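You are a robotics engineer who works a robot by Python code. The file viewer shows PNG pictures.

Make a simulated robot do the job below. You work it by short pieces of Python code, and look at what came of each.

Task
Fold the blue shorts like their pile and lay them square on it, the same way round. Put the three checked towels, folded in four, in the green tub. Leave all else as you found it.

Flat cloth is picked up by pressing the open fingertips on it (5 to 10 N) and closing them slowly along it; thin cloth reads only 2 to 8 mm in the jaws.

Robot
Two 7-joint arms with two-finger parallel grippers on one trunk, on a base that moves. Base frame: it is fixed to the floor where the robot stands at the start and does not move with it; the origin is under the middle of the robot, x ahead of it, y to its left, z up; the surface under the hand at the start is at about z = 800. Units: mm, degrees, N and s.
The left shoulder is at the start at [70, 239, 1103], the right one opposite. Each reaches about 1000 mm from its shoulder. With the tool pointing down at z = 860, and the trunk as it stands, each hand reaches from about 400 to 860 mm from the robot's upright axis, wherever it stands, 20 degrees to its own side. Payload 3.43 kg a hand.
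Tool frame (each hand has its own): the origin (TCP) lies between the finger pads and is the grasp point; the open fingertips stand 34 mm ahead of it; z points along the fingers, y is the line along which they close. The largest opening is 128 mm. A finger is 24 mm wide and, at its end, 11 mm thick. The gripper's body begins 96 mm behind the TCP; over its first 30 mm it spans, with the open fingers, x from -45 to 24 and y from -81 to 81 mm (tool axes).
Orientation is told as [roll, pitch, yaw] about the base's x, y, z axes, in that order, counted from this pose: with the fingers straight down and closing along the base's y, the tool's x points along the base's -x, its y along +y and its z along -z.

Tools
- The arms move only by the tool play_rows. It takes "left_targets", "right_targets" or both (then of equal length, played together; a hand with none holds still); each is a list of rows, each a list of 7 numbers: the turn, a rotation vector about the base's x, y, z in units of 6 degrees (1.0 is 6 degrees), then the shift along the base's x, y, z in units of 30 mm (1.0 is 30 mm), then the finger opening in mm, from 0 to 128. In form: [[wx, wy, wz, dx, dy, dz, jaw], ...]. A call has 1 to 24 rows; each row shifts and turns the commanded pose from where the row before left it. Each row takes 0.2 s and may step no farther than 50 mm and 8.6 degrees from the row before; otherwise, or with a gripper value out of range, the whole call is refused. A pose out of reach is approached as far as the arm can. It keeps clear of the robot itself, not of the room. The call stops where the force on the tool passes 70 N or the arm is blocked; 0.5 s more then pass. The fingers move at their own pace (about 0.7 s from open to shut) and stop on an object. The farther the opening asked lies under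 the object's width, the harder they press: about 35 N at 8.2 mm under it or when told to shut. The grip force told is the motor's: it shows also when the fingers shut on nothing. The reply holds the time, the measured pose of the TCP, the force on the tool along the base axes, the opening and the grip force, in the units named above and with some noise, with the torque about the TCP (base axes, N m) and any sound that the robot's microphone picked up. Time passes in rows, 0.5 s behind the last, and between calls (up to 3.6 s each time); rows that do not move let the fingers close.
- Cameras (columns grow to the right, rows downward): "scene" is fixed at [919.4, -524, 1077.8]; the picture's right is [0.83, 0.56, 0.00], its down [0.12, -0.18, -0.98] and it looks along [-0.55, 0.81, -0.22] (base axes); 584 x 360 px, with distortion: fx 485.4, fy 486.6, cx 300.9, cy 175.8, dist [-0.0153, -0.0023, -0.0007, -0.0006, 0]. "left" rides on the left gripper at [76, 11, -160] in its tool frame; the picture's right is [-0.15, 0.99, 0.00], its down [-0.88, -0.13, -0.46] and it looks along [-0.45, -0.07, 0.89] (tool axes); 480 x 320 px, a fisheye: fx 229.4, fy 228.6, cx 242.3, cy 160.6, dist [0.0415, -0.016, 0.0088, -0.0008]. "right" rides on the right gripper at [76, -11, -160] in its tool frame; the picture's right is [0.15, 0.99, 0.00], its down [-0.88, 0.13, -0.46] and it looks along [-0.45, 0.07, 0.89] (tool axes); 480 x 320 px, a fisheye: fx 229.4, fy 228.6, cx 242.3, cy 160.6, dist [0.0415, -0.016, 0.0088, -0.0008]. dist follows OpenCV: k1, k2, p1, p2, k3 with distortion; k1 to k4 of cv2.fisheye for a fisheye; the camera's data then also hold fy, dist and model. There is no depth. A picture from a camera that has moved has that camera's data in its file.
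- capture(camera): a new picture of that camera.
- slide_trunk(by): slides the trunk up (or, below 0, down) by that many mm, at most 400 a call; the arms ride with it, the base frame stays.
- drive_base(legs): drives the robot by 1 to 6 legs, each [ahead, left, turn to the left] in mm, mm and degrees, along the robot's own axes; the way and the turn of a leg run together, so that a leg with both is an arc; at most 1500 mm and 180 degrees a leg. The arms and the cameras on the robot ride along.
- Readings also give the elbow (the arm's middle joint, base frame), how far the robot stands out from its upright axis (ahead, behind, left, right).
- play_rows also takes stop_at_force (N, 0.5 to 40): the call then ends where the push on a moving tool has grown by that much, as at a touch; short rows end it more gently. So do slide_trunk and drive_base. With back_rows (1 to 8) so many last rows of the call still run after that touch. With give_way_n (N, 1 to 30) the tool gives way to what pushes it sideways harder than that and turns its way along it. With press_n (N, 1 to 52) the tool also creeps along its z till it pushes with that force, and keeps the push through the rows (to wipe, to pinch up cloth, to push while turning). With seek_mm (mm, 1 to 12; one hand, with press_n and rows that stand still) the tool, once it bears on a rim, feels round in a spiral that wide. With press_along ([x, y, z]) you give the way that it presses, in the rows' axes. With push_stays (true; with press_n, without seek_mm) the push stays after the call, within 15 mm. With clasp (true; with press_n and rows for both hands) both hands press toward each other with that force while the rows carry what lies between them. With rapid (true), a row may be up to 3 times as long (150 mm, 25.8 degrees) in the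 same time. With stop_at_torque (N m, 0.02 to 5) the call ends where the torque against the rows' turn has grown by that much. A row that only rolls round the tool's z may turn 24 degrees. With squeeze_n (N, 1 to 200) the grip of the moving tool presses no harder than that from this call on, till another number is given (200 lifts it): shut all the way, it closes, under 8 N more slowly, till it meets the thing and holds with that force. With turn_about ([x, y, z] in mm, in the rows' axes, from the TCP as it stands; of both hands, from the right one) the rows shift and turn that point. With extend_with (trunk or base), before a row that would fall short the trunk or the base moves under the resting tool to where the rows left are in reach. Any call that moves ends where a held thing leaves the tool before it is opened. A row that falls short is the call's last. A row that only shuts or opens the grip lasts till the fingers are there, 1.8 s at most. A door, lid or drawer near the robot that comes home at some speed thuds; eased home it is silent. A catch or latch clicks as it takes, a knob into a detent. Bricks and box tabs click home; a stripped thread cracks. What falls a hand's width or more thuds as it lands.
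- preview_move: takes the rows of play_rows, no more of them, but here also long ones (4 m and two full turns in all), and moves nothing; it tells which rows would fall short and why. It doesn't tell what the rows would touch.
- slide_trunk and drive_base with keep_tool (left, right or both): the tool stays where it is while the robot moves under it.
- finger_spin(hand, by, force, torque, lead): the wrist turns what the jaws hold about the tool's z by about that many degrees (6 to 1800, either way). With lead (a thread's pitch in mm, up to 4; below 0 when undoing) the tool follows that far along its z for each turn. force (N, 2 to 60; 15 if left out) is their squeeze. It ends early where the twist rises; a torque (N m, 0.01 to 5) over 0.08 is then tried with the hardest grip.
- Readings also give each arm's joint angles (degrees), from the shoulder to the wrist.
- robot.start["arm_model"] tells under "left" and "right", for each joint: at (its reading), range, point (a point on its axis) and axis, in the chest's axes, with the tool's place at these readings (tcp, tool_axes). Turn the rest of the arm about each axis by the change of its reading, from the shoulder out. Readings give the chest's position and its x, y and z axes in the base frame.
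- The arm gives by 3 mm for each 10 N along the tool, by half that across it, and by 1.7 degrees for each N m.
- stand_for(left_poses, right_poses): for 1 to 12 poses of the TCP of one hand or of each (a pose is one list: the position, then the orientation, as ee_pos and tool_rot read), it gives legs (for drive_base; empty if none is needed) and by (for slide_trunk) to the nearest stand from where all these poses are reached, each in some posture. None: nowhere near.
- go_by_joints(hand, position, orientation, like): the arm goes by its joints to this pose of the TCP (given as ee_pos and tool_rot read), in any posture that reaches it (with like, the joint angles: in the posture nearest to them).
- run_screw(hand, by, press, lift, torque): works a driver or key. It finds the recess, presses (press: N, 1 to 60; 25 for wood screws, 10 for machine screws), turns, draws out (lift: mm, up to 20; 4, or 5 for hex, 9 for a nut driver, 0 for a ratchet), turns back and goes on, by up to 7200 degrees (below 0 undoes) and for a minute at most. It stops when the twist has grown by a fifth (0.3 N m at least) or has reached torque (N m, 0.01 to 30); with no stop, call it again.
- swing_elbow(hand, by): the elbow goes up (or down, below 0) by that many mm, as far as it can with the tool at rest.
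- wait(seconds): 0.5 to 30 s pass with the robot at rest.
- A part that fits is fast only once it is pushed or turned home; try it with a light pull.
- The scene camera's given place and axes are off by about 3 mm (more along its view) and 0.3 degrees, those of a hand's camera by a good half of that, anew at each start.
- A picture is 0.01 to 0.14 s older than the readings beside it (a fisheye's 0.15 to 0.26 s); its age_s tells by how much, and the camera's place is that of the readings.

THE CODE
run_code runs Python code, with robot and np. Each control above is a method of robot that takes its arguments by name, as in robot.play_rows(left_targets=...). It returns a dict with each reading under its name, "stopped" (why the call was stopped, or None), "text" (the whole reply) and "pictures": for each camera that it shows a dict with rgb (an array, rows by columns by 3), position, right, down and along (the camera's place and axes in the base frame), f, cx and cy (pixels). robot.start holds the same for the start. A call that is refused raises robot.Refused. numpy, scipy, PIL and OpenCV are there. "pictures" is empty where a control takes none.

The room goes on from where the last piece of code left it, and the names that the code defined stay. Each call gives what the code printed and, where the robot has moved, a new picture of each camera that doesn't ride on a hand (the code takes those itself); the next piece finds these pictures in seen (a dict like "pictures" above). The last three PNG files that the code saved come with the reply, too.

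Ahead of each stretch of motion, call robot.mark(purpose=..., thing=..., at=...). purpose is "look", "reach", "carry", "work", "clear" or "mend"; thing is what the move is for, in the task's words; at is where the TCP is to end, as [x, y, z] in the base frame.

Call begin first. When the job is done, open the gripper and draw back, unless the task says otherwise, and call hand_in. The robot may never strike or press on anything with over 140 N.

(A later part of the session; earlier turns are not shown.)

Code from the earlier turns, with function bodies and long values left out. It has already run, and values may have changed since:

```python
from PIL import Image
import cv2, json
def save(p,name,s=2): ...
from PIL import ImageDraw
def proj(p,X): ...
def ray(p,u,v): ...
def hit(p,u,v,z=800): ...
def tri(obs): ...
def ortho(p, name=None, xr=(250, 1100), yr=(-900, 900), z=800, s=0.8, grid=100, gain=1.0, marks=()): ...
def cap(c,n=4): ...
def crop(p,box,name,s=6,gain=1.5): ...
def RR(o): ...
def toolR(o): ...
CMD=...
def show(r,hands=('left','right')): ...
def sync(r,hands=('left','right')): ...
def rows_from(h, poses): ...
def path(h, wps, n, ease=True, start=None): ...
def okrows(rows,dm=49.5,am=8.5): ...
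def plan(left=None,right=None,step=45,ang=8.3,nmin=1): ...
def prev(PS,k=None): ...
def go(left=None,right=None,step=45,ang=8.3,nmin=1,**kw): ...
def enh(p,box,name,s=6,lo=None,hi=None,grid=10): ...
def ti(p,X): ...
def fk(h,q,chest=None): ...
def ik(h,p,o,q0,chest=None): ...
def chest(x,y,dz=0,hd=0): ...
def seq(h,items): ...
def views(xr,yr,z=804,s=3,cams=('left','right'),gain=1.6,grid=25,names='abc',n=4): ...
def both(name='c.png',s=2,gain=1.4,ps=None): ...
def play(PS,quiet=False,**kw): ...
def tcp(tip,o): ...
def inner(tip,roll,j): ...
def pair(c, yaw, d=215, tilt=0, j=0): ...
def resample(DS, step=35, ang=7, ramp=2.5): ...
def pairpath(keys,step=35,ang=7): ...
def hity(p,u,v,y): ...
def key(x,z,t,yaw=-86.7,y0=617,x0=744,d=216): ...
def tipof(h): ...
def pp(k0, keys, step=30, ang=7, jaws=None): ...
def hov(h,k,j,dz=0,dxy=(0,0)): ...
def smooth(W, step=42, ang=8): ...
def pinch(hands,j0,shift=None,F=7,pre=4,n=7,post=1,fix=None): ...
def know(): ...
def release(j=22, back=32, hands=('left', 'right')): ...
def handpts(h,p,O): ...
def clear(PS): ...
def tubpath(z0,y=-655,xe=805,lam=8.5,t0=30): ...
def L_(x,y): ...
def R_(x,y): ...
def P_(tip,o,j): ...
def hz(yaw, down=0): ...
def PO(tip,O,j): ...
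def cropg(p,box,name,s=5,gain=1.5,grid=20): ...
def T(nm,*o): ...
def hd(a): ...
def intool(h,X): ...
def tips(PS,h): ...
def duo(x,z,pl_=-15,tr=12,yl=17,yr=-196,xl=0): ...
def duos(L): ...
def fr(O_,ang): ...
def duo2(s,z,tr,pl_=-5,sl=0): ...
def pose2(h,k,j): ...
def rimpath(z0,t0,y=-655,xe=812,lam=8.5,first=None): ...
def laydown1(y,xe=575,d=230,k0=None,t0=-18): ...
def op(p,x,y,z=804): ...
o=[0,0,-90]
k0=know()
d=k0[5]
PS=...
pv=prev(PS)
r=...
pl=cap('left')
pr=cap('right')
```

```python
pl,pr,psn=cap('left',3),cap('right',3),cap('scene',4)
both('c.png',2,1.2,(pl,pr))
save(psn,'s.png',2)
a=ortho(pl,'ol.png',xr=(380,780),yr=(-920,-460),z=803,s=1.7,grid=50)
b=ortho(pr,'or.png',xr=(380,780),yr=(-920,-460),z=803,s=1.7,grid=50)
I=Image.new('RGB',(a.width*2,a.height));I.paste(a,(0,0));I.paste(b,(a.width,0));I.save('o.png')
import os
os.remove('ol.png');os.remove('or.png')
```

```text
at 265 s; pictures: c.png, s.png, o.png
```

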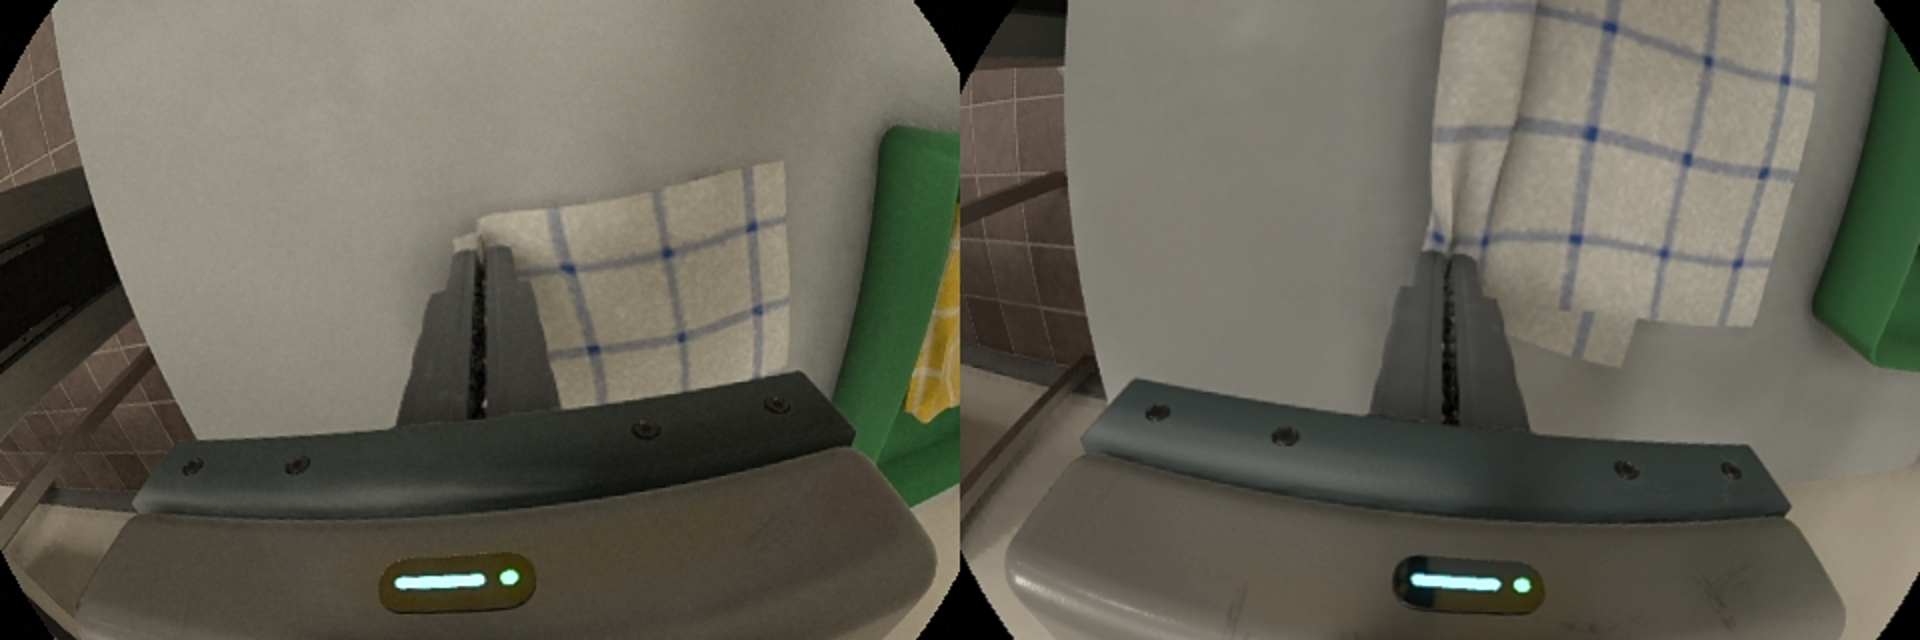

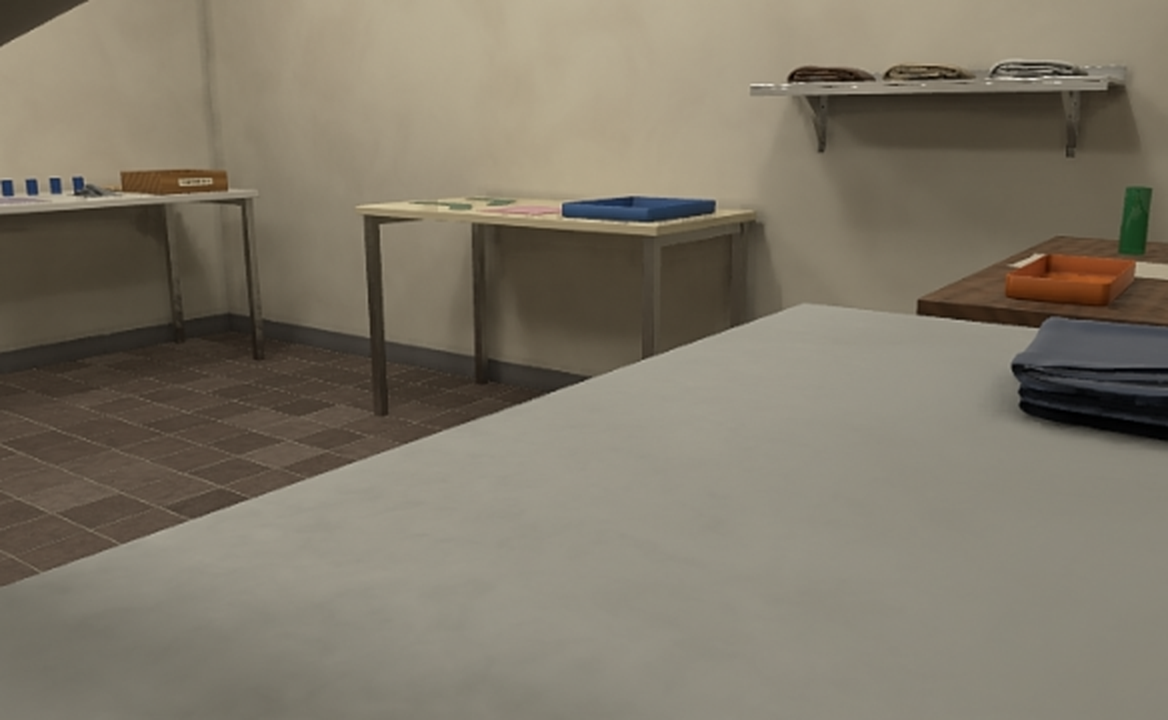

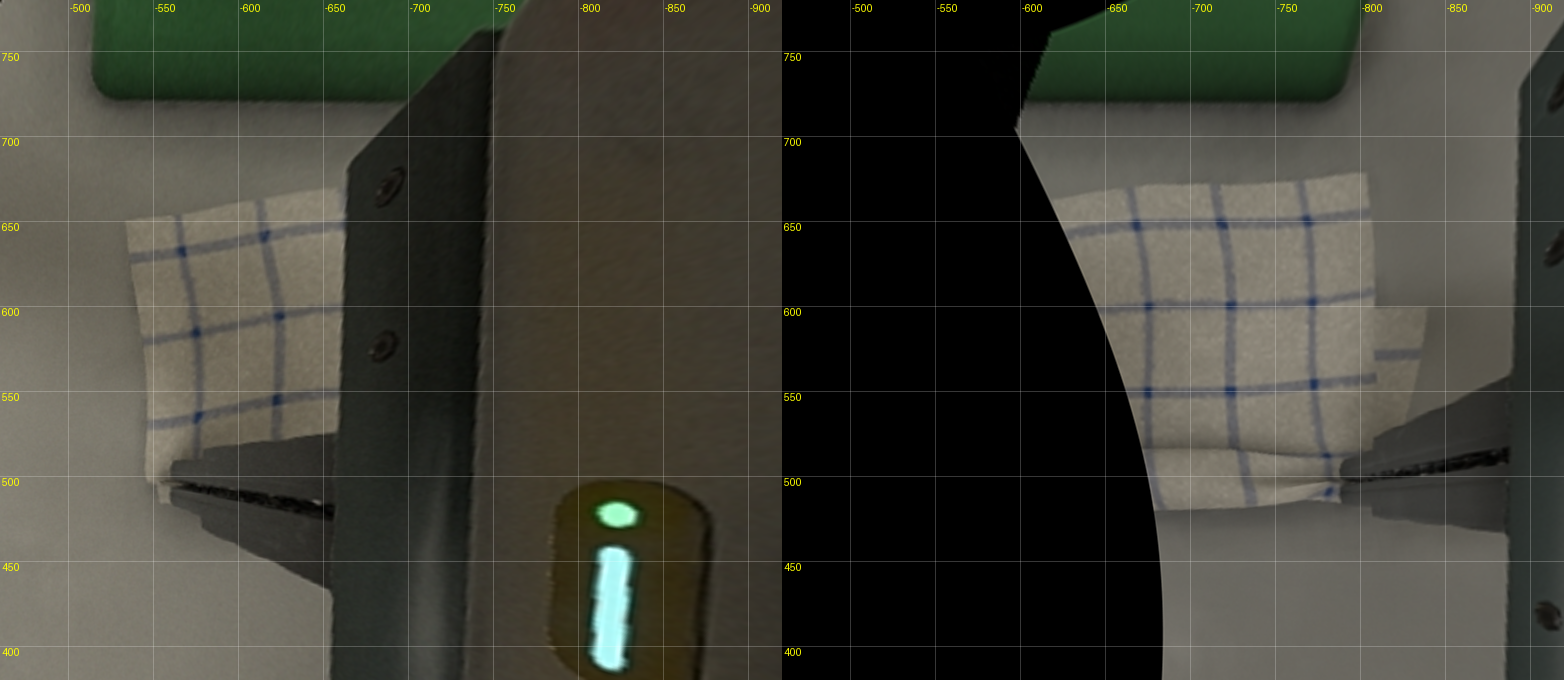

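```python
robot.mark(purpose='mend',thing='white checked towel',at=[514,-794,860])
t=tipof('right')
PS=smooth({'right':[P_([t[0]+1,t[1],t[2]+4],[2,0,-90],18),P_([t[0]+6,t[1]+2,t[2]+15],[1,0,-90],30),P_([514,-794,826],[0,0,-90],32)]},step=9)
print(len(PS['right']))
r=play(PS)
pr=cap('right',4)
cropg(pr,(170,20,420,220),'a.png',s=5,gain=1.3)
ortho(pr,'o.png',xr=(430,700),yr=(-880,-640),z=805,s=3.5,grid=25,gain=1.3)
```

```text
5
t 266.7 stopped: None
  right [513.4, -794.1, 860.2] [0.0, -0.1, -90.0] F [0.4, 0.1, -0.6] gap 30.2 grip 0.0 q [105.3, 51.1, -110.0, 128.7, -87.8, 77.9, -14.0]
at 267 s; pictures: scene, a.png, o.png
```

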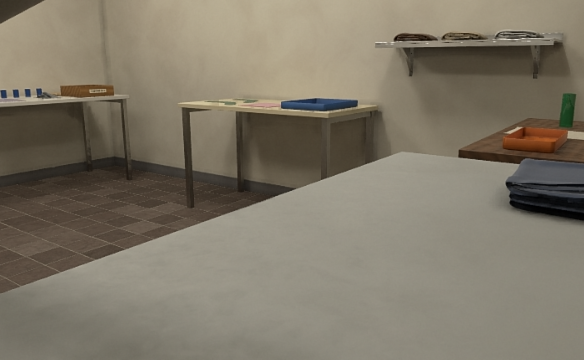

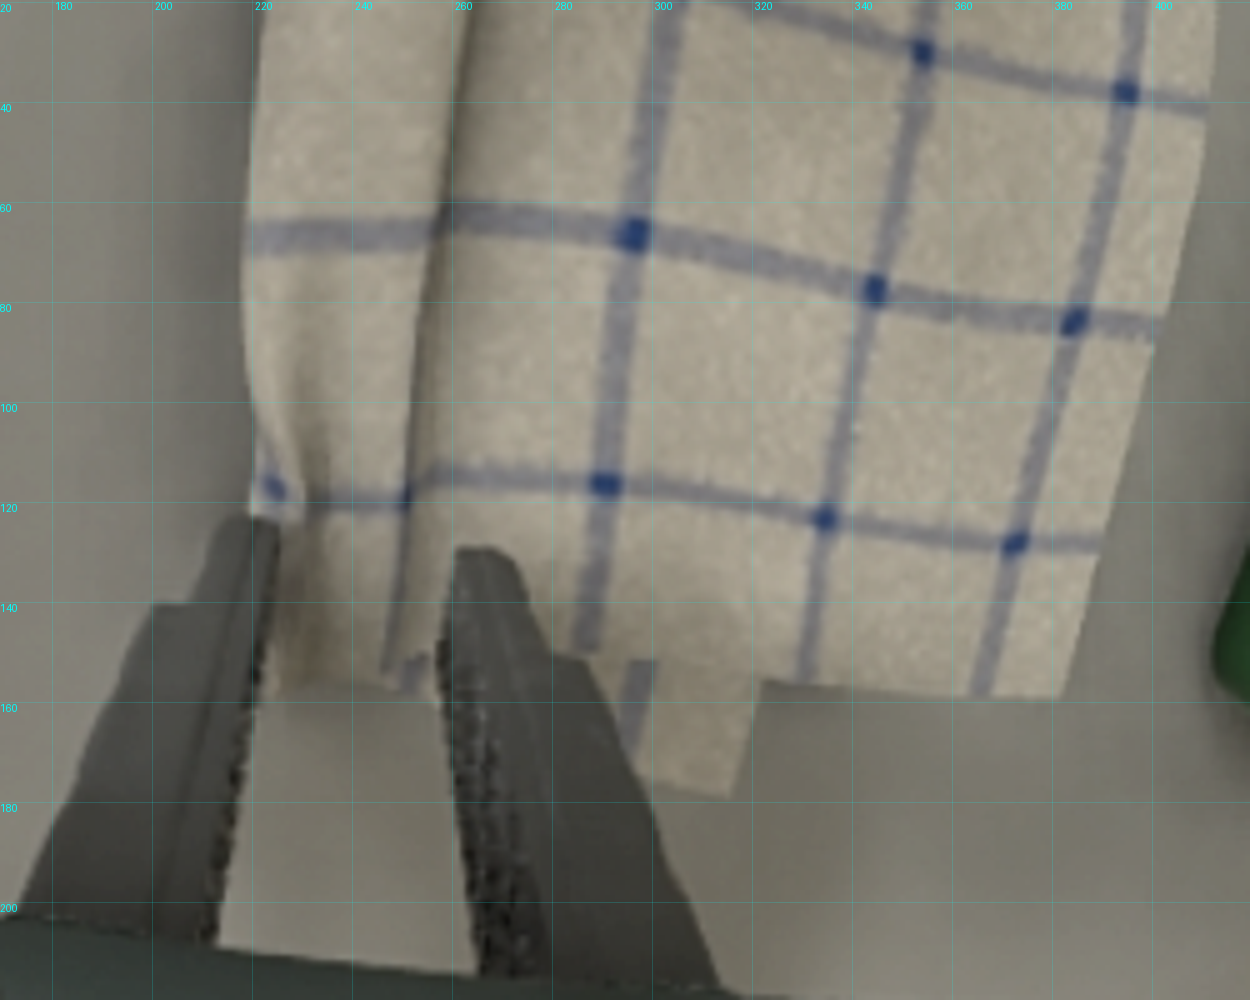

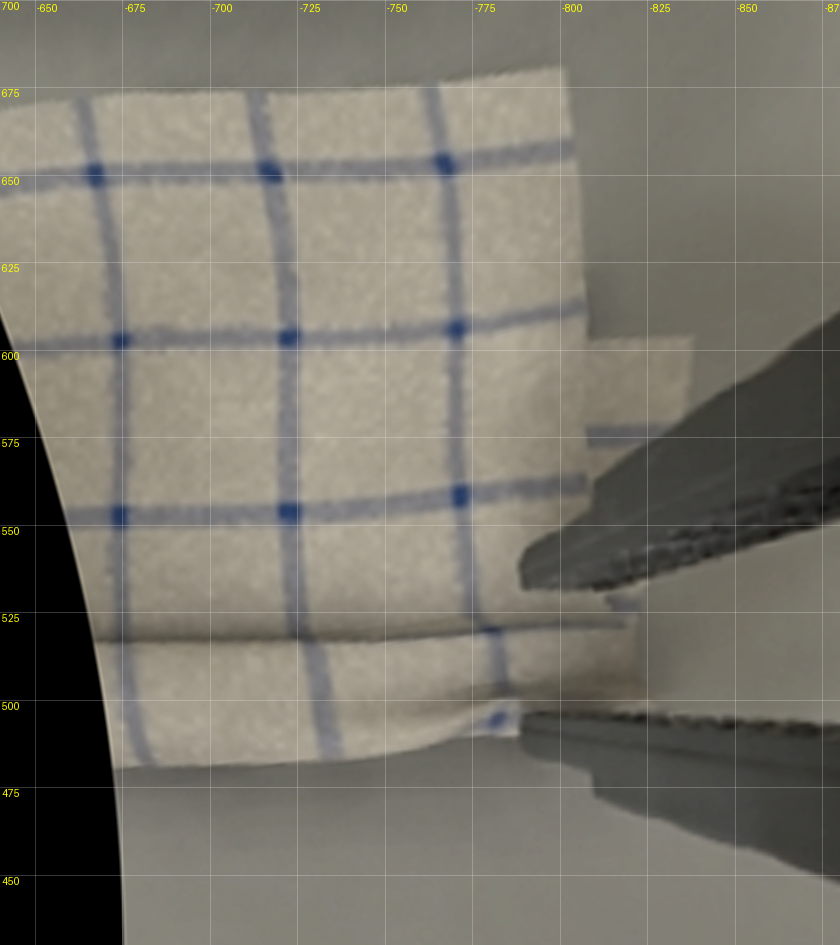

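```python
robot.mark(purpose='mend',thing='white checked towel',at=[518,-796,840])
PS=smooth({'right':[P_([519,-796,818],[0,0,-90],20),P_([518.5,-796,807],[0,0,-90],20)]},step=9)
r=play(PS)
r=pinch(['right'],20,F=6,pre=3,n=5)
pr=cap('right',4)
cropg(pr,(170,20,420,220),'a.png',s=5,gain=1.3)
print(CMD['right']['p'])
```

```text
t 267.8 stopped: None
  right [519.4, -795.9, 841.5] [0.0, 0.0, -90.0] F [0.6, 0.4, 0.3] gap 20.0 grip 0.0 q [103.1, 51.0, -110.7, 127.5, -90.0, 76.8, -14.6]
t 270.8 stopped: None
  right [519.3, -795.7, 837.6] [0.1, 0.0, -90.1] F [0.9, 1.3, 7.4] gap 0.0 grip 27.2 q [102.5, 51.0, -110.7, 127.5, -90.7, 76.6, -14.4]
[ 519.3 -795.7  837.6]
at 271 s; pictures: scene, a.png
```

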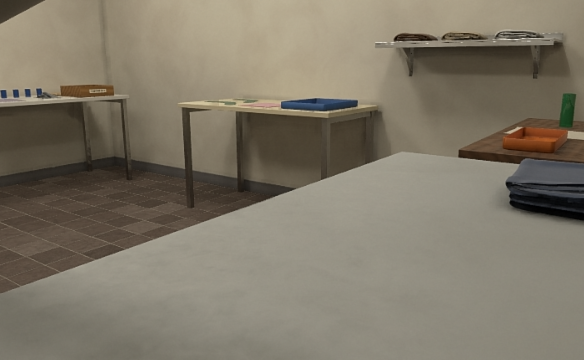

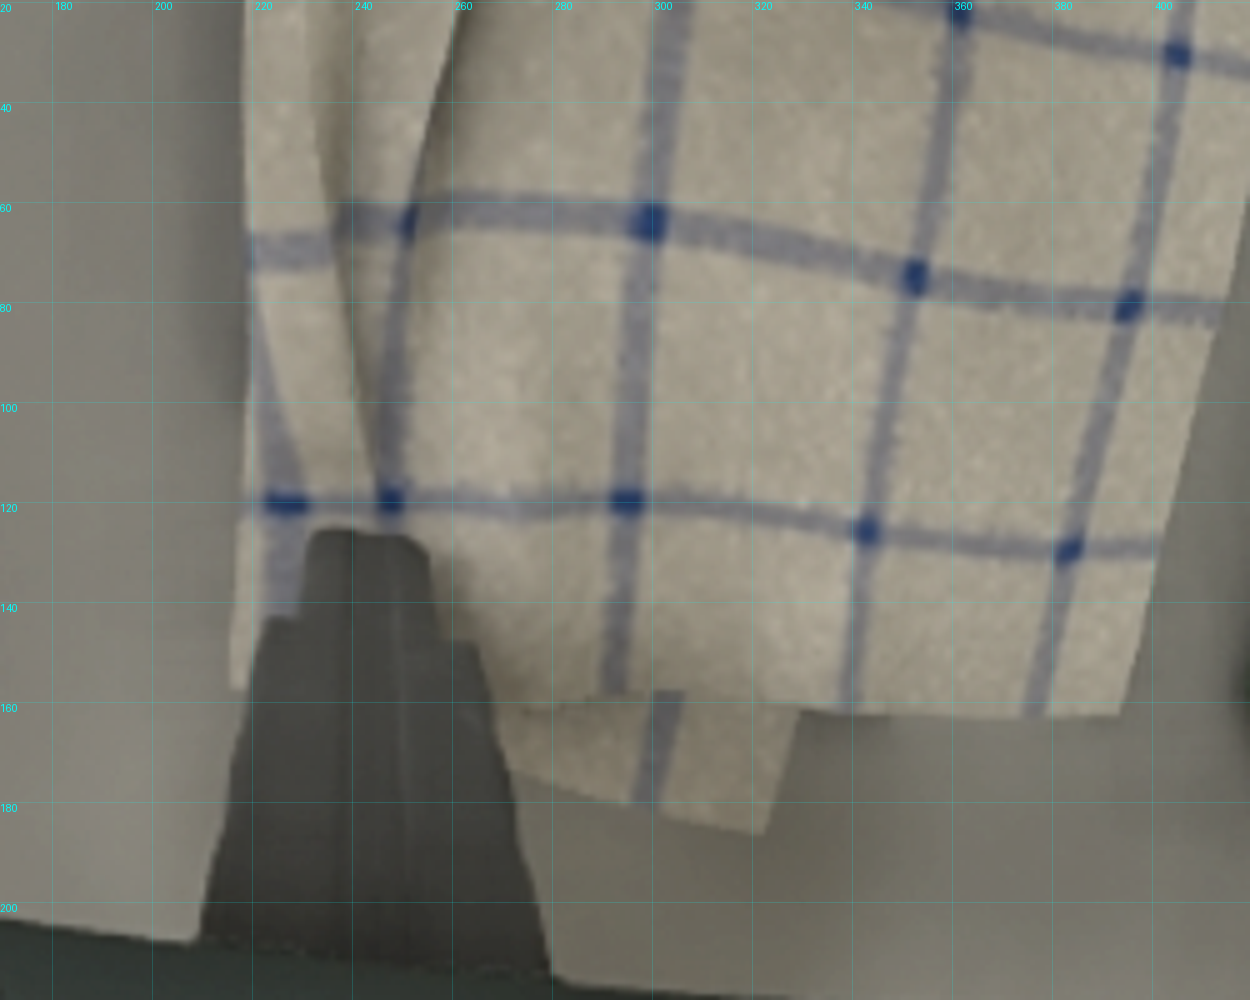

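```python
pl=cap('left',12);pr=cap('right',12)
def hp(p,xr,yr,name,s=4,z=804):
    a=ortho(p,None,xr=xr,yr=yr,z=z,s=s).astype(float)
    g=a[...,0]
    g=cv2.GaussianBlur(g,(0,0),4)
    lo,hi=np.percentile(g[g>60],[25,99])
    im=np.clip((g-lo)/(hi-lo),0,1)*255
    I=Image.fromarray(im.astype('u1')).convert('RGB');D=ImageDraw.Draw(I,'RGBA')
    for x in range(-(-xr[0]//25)*25,xr[1],25): D.text((2,(xr[1]-x)*s),str(x),fill=(255,255,0,255));D.line([(0,(xr[1]-x)*s),(20,(xr[1]-x)*s)],fill=(255,255,0,255))
    for y in range(-(-yr[0]//25)*25,yr[1],25): D.text(((yr[1]-y)*s,2),str(y),fill=(255,255,0,255))
    I.save(name)
hp(pl,(460,700),(-690,-510),'a.png');hp(pr,(460,700),(-860,-620),'b.png')
cropg(pl,(200,60,420,220),'c.png',s=5,gain=1.5)
```

```text
at 271 s; pictures: a.png, b.png, c.png
```

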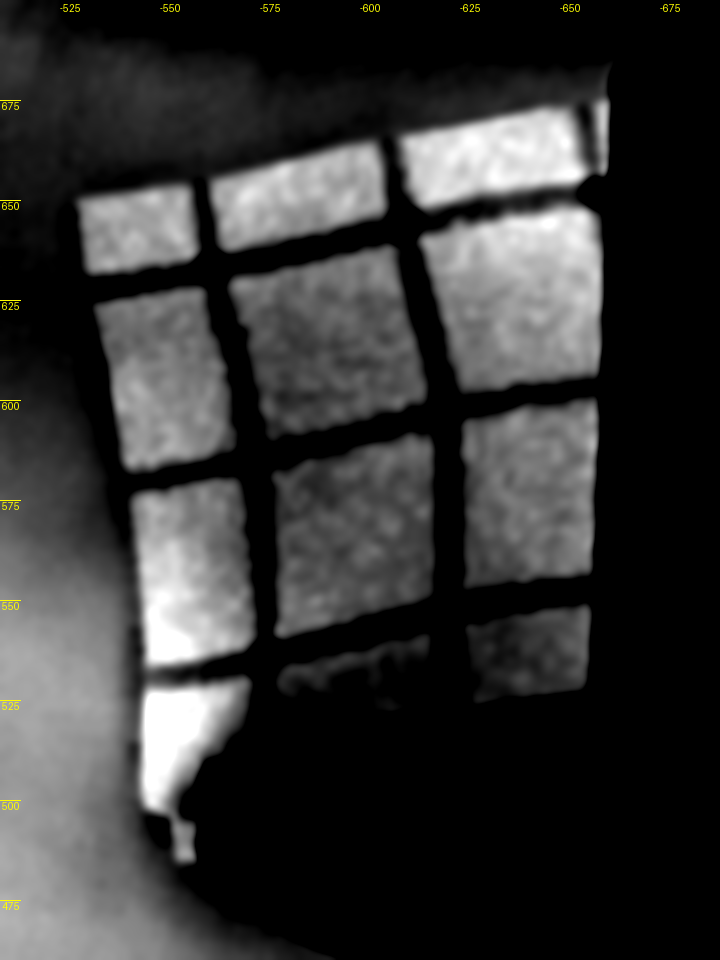

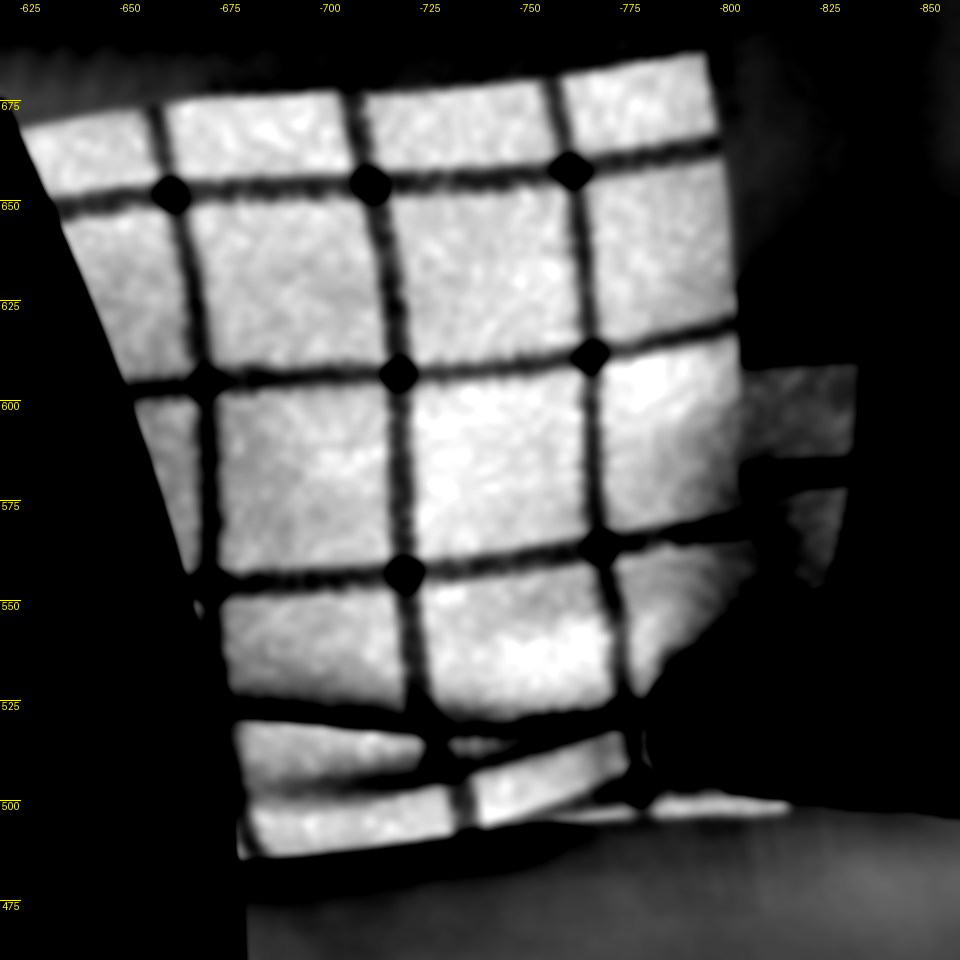

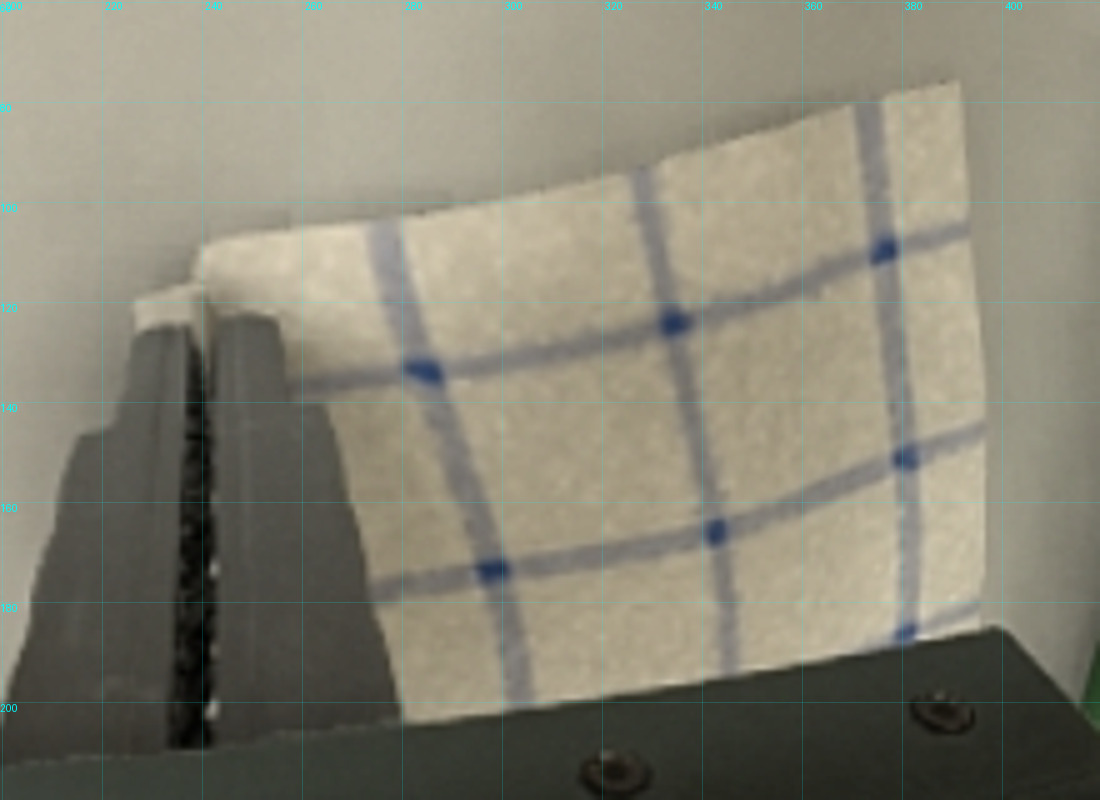

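```python
robot.mark(purpose='mend',thing='white checked towel',at=[622,-545,842])
CMD['right']['p']=CMD['right']['p']-[0,0,2.5]
tl,tr=tipof('left'),tipof('right')
W={'left':[P_(tl+[0,0,2],[2,0,-90],16),P_(tl+[2,0,16],[2,0,-90],28),P_([525,-566,842],[1,0,-88],36),P_([600,-549,838],[0,0,-83],38),P_([622,-545,824],[0,0,-82],38)],
   'right':[P_(tr+[0,0,7],[0,0,-90],2),P_(tr+[2,0,21],[0,0,-90],14),P_([548,-793,842],[0,0,-88],30),P_([630,-785,838],[0,0,-84],38),P_([654,-783,824],[0,0,-83],38)]}
PS=smooth(W,step=22)
print(len(PS['left']),clear(PS),prev(PS)['text'][:200])
r=play(PS)
pl,pr=cap('left',4),cap('right',4)
a=ortho(pl,'a.png',xr=(450,730),yr=(-700,-480),z=803,s=3,grid=25,gain=1.3)
b=ortho(pr,'b.png',xr=(450,730),yr=(-880,-640),z=803,s=3,grid=25,gain=1.3)
I=Image.new('RGB',(a.width+b.width,a.height));I.paste(a,(0,0));I.paste(b,(a.width,0));I.save('o.png');os.remove('a.png');os.remove('b.png')
both('c.png',2,1.2,(pl,pr))
```

```text
hand clearance [72, 72, 74, 77, 79, 82, 84, 86, 88, 88]
every row is in reach
10 None every row is in reach
t 273.3 stopped: None
  left [621.8, -545.1, 857.7] [0.0, 0.3, -82.1] F [-0.3, 0.1, 0.0] gap 38.7 grip 0.0 q [104.3, 13.9, -110.7, 97.0, 102.1, -71.9, -3.8]
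  right [653.3, -783.3, 858.0] [0.1, -0.1, -82.8] F [0.3, 0.5, 0.0] gap 38.1 grip 0.1 q [101.3, 41.2, -107.5, 101.8, -84.0, 78.5, -38.1]
at 273 s; pictures: scene, o.png, c.png
```

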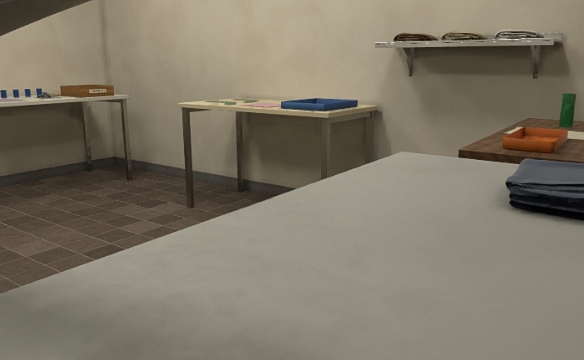

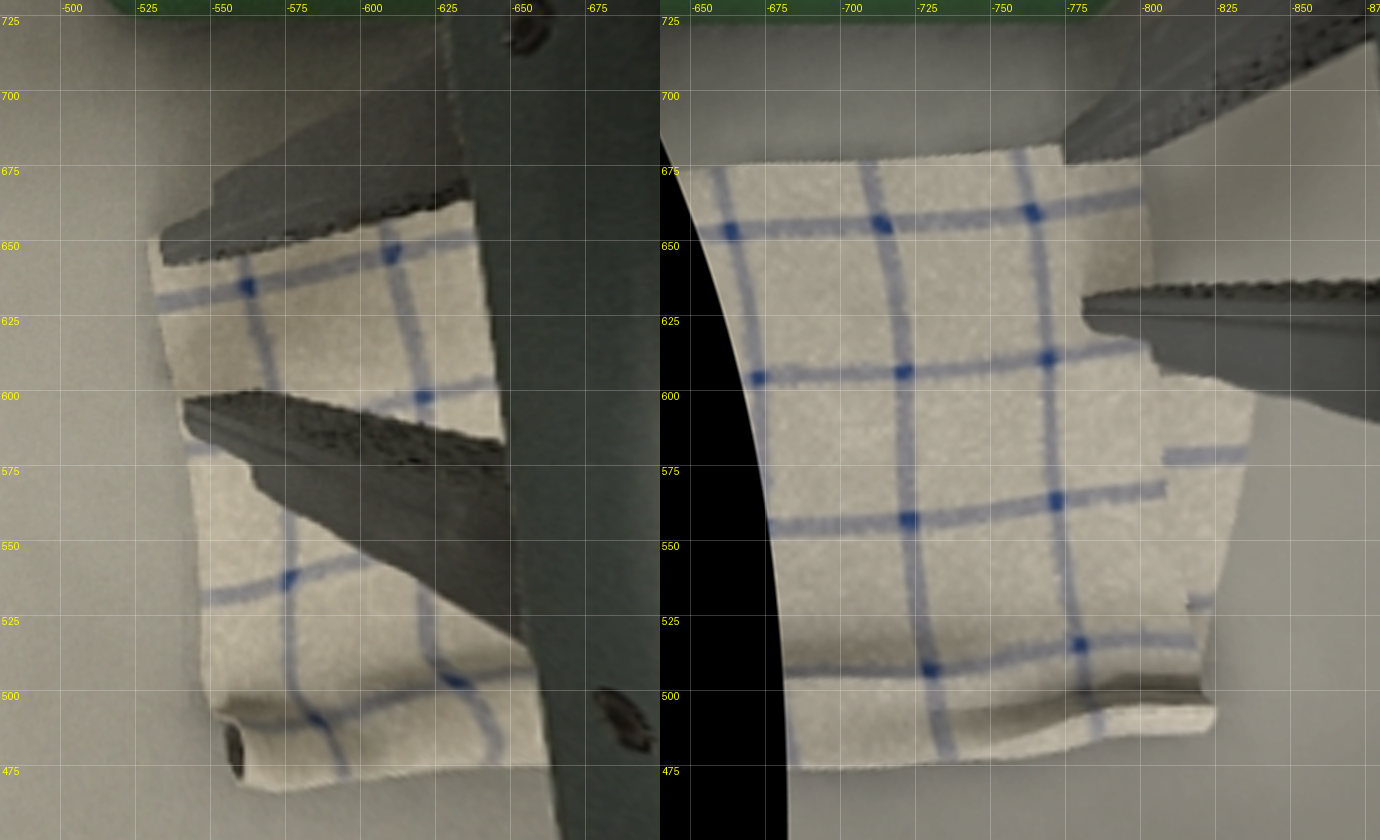

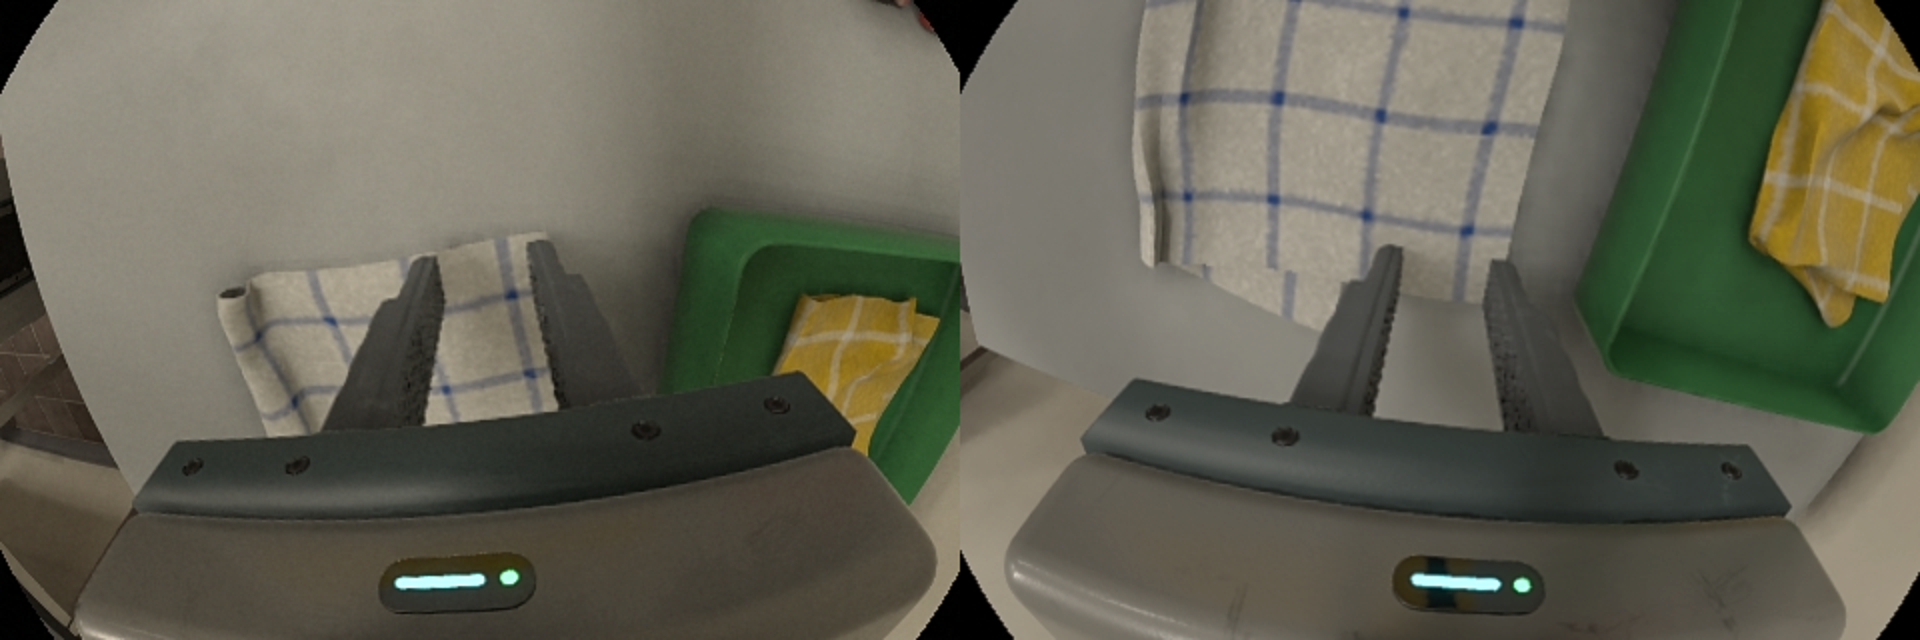

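```python
robot.mark(purpose='mend',thing='white checked towel',at=[620,-545,838])
PS=plan(left=[P_([620.5,-545,806],[0,0,-82],38)],right=[P_([652,-783,806],[0,0,-83],38)],step=10)
r=play(PS,quiet=True)
r=pinch(['left','right'],38,F=7,pre=3,n=7)
pl,pr=cap('left',3),cap('right',3)
both('c.png',2,1.2,(pl,pr))
```

```text
t 276.9 stopped: None
  left [621.2, -544.9, 835.6] [-0.3, -0.5, -82.0] F [0.0, 0.2, 6.5] gap 2.4 grip 34.0 q [102.0, 14.2, -111.2, 96.9, 100.1, -70.3, -3.5]
  right [653.0, -782.4, 835.6] [0.4, 0.0, -83.1] F [0.9, 0.1, 7.8] gap 2.4 grip 35.3 q [99.1, 41.1, -107.8, 101.7, -86.1, 76.8, -37.4]
at 277 s; pictures: scene, c.png
```

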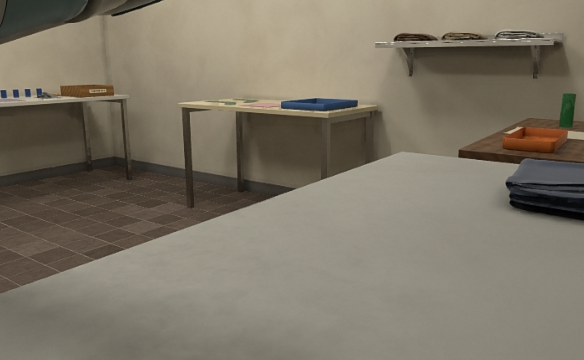

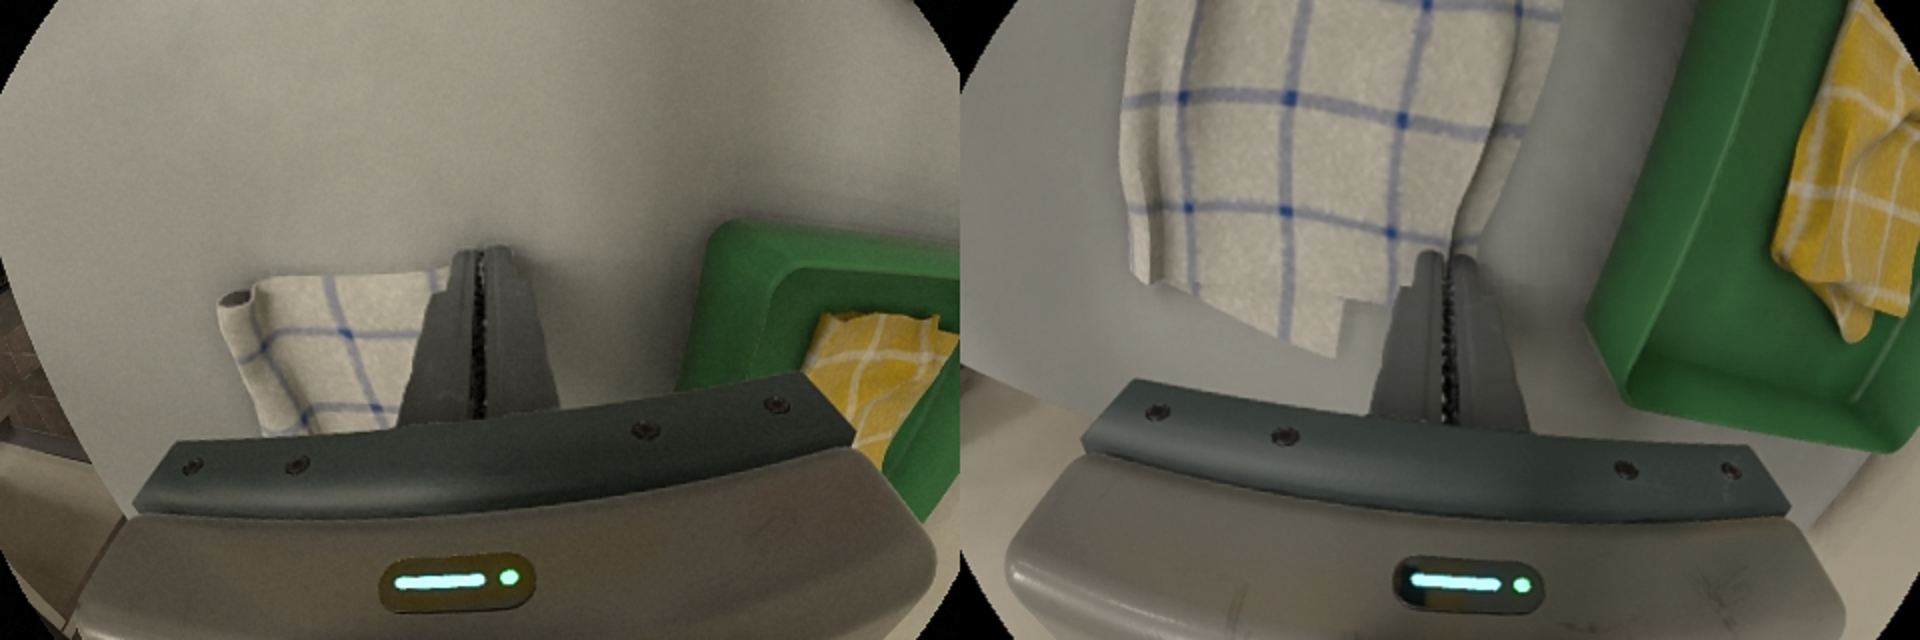

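```python
robot.mark(purpose='mend',thing='white checked towel',at=[512,-690,1040])
for h in('left','right'): CMD[h]['p']=CMD[h]['p']-[0,0,2.5]
k0=know();print(np.round(k0,1));d=k0[5]
PS=pp(k0,[[626,-666,852,-84,0,d,0],[588,-673,912,-87,0,d,0],[538,-682,966,-91,0,d,0],[514,-688,1008,-94,0,d,0]],step=24)
print(len(PS['left']),clear(PS),prev(PS)['text'][:200])
r=play(PS)
pl,pr=cap('left',4),cap('right',4)
a=ortho(pl,'a.png',xr=(430,700),yr=(-720,-500),z=802,s=3,grid=25,gain=1.3)
b=ortho(pr,'b.png',xr=(430,700),yr=(-880,-640),z=802,s=3,grid=25,gain=1.3)
I=Image.new('RGB',(a.width+b.width,a.height));I.paste(a,(0,0));I.paste(b,(a.width,0));I.save('o.png');os.remove('a.png');os.remove('b.png')
both('c.png',2,1.2,(pl,pr))
```

```text
[ 637.2 -663.8  799.1  -82.3    0.   239.3    0. ]
hand clearance [89, 88, 88, 87, 87, 87, 87, 87, 87, 87, 87, 87, 87]
every row is in reach
13 None every row is in reach
t 280.1 stopped: None
  left [521.6, -568.8, 1042.1] [0.1, 0.4, -93.8] F [-0.2, 0.2, -0.7] gap 2.2 grip 33.6 q [119.6, 14.6, -97.4, 106.8, 117.3, -82.9, -5.6]
  right [505.0, -808.0, 1040.7] [-0.5, -0.1, -93.8] F [0.5, 0.5, -0.3] gap 2.4 grip 34.9 q [121.6, 52.5, -99.6, 123.0, -65.4, 93.2, -16.5]
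at 281 s; pictures: scene, o.png, c.png
```

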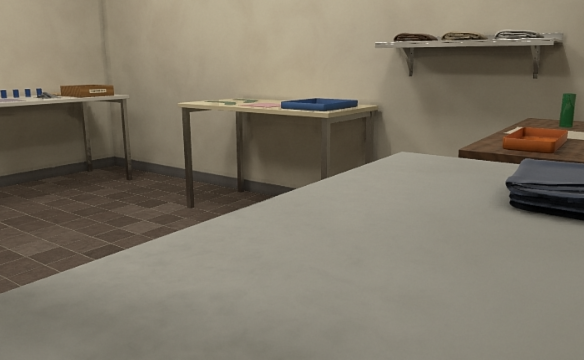

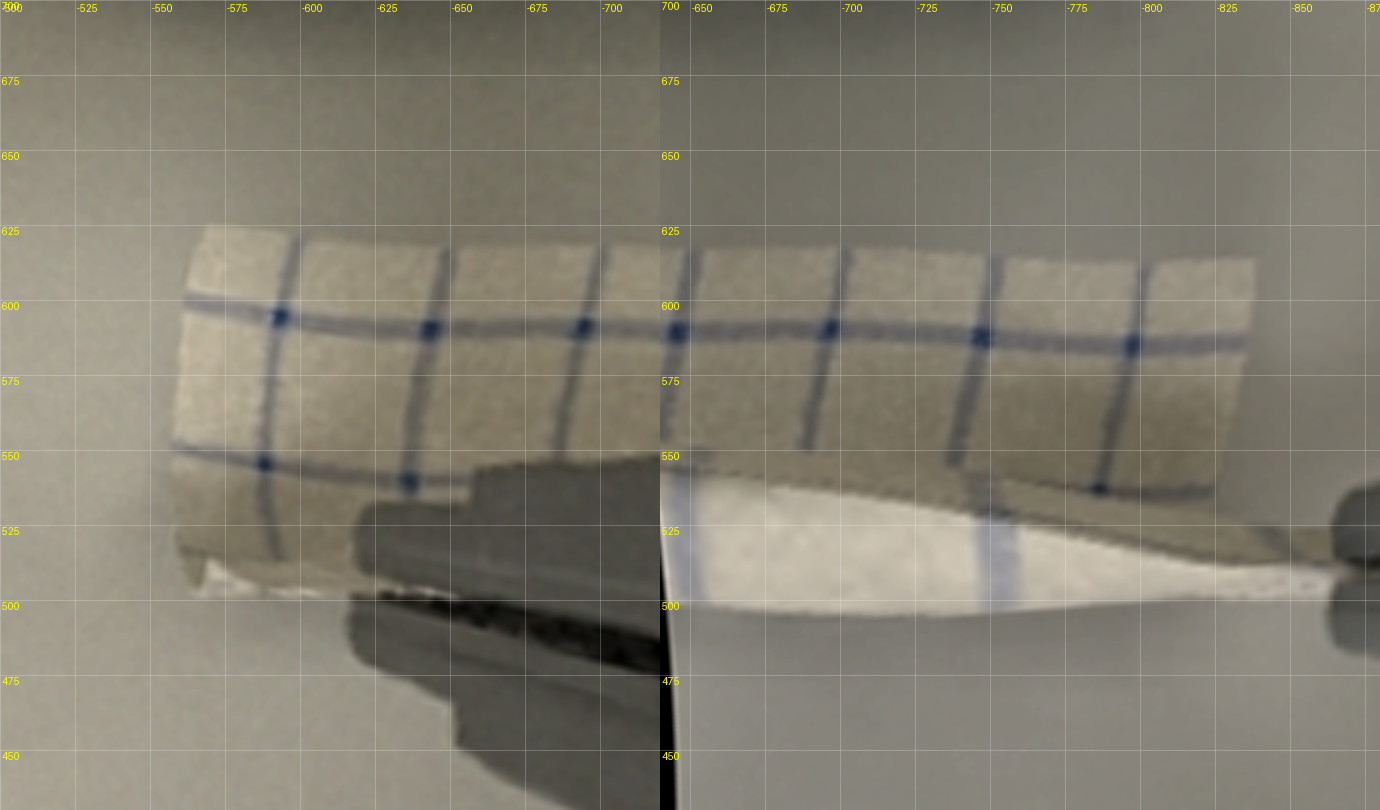

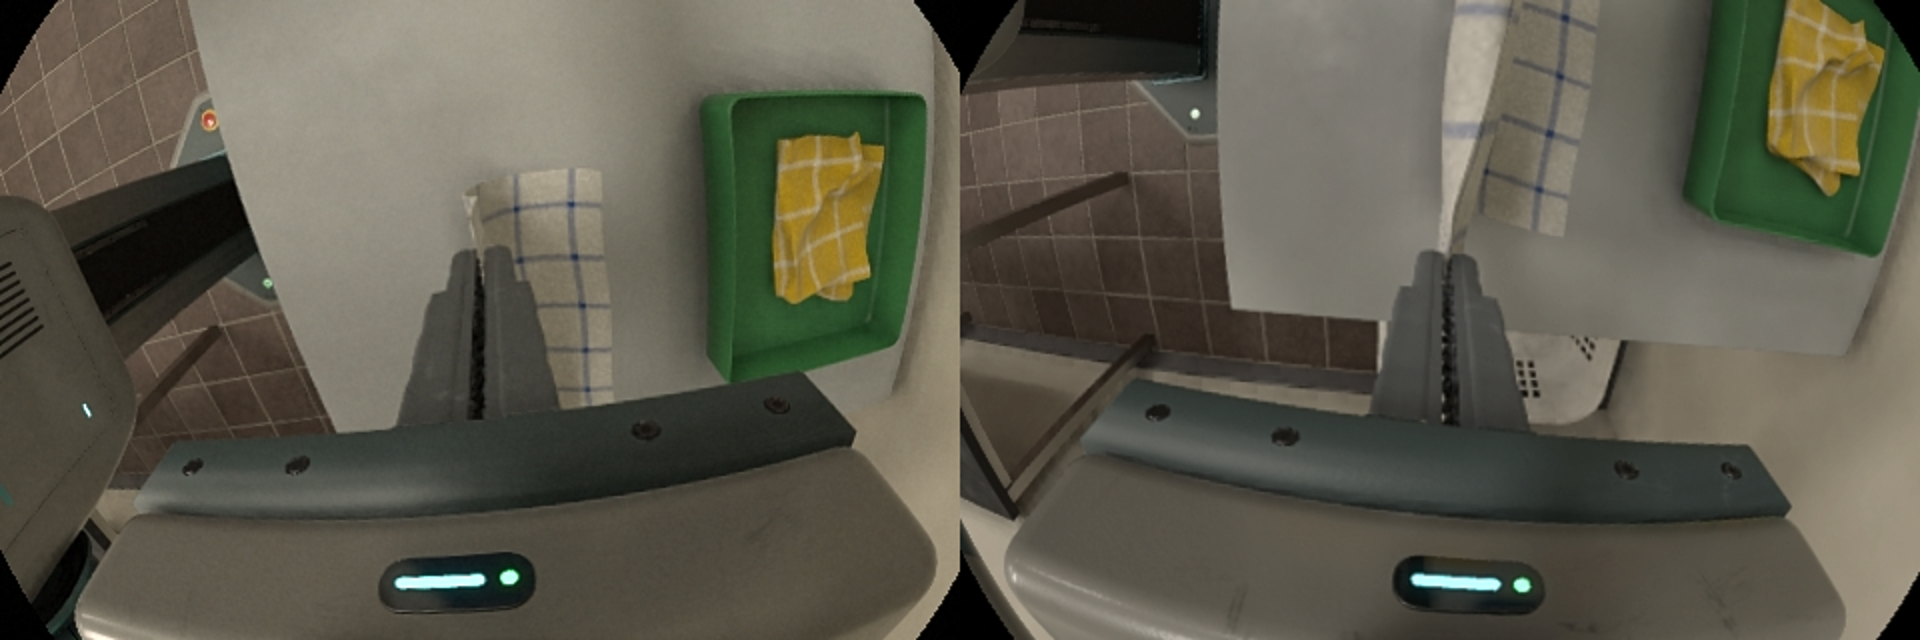

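```python
robot.mark(purpose='work',thing='white checked towel',at=[570,-693,842])
k0=know();d=239
PS=pp(k0,[[478,-686,970,-93,-3,d,0],[444,-684,932,-92.5,-4,d,0],[498,-688,908,-92.3,0,d,0],[545,-691,862,-92.3,0,d,0],[571,-693,808,-92.3,0,d,0]],step=22)
print(len(PS['left']),prev(PS)['text'][:300])
if 'every row' in prev(PS)['text']:
    r=play(PS)
    pl,pr=cap('left',4),cap('right',4)
    def pair(pl,pr,xr,yl,yr,z=803,s=3,name='o.png',grid=25,gain=1.3):
        a=ortho(pl,'a_.png',xr=xr,yr=yl,z=z,s=s,grid=grid,gain=gain)
        b=ortho(pr,'b_.png',xr=xr,yr=yr,z=z,s=s,grid=grid,gain=gain)
        I=Image.new('RGB',(a.width+b.width,a.height));I.paste(a,(0,0));I.paste(b,(a.width,0));I.save(name);os.remove('a_.png');os.remove('b_.png')
    pair(pl,pr,(400,660),(-720,-500),(-880,-640))
    both('c.png',2,1.2,(pl,pr))
```

```text
every row is in reach
15 every row is in reach
every row is in reach
t 284.2 stopped: None
  left [576.5, -573.4, 841.5] [-0.1, -0.1, -92.3] F [0.0, -0.1, 0.3] gap 2.2 grip 34.2 q [102.9, 11.6, -110.0, 103.0, 98.8, -70.4, -4.9]
  right [566.5, -812.5, 841.9] [0.0, 0.2, -92.5] F [0.2, 0.1, 1.0] gap 2.4 grip 34.9 q [101.8, 50.7, -109.4, 118.8, -88.5, 77.3, -20.5]
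at 284 s; pictures: scene, o.png, c.png
```

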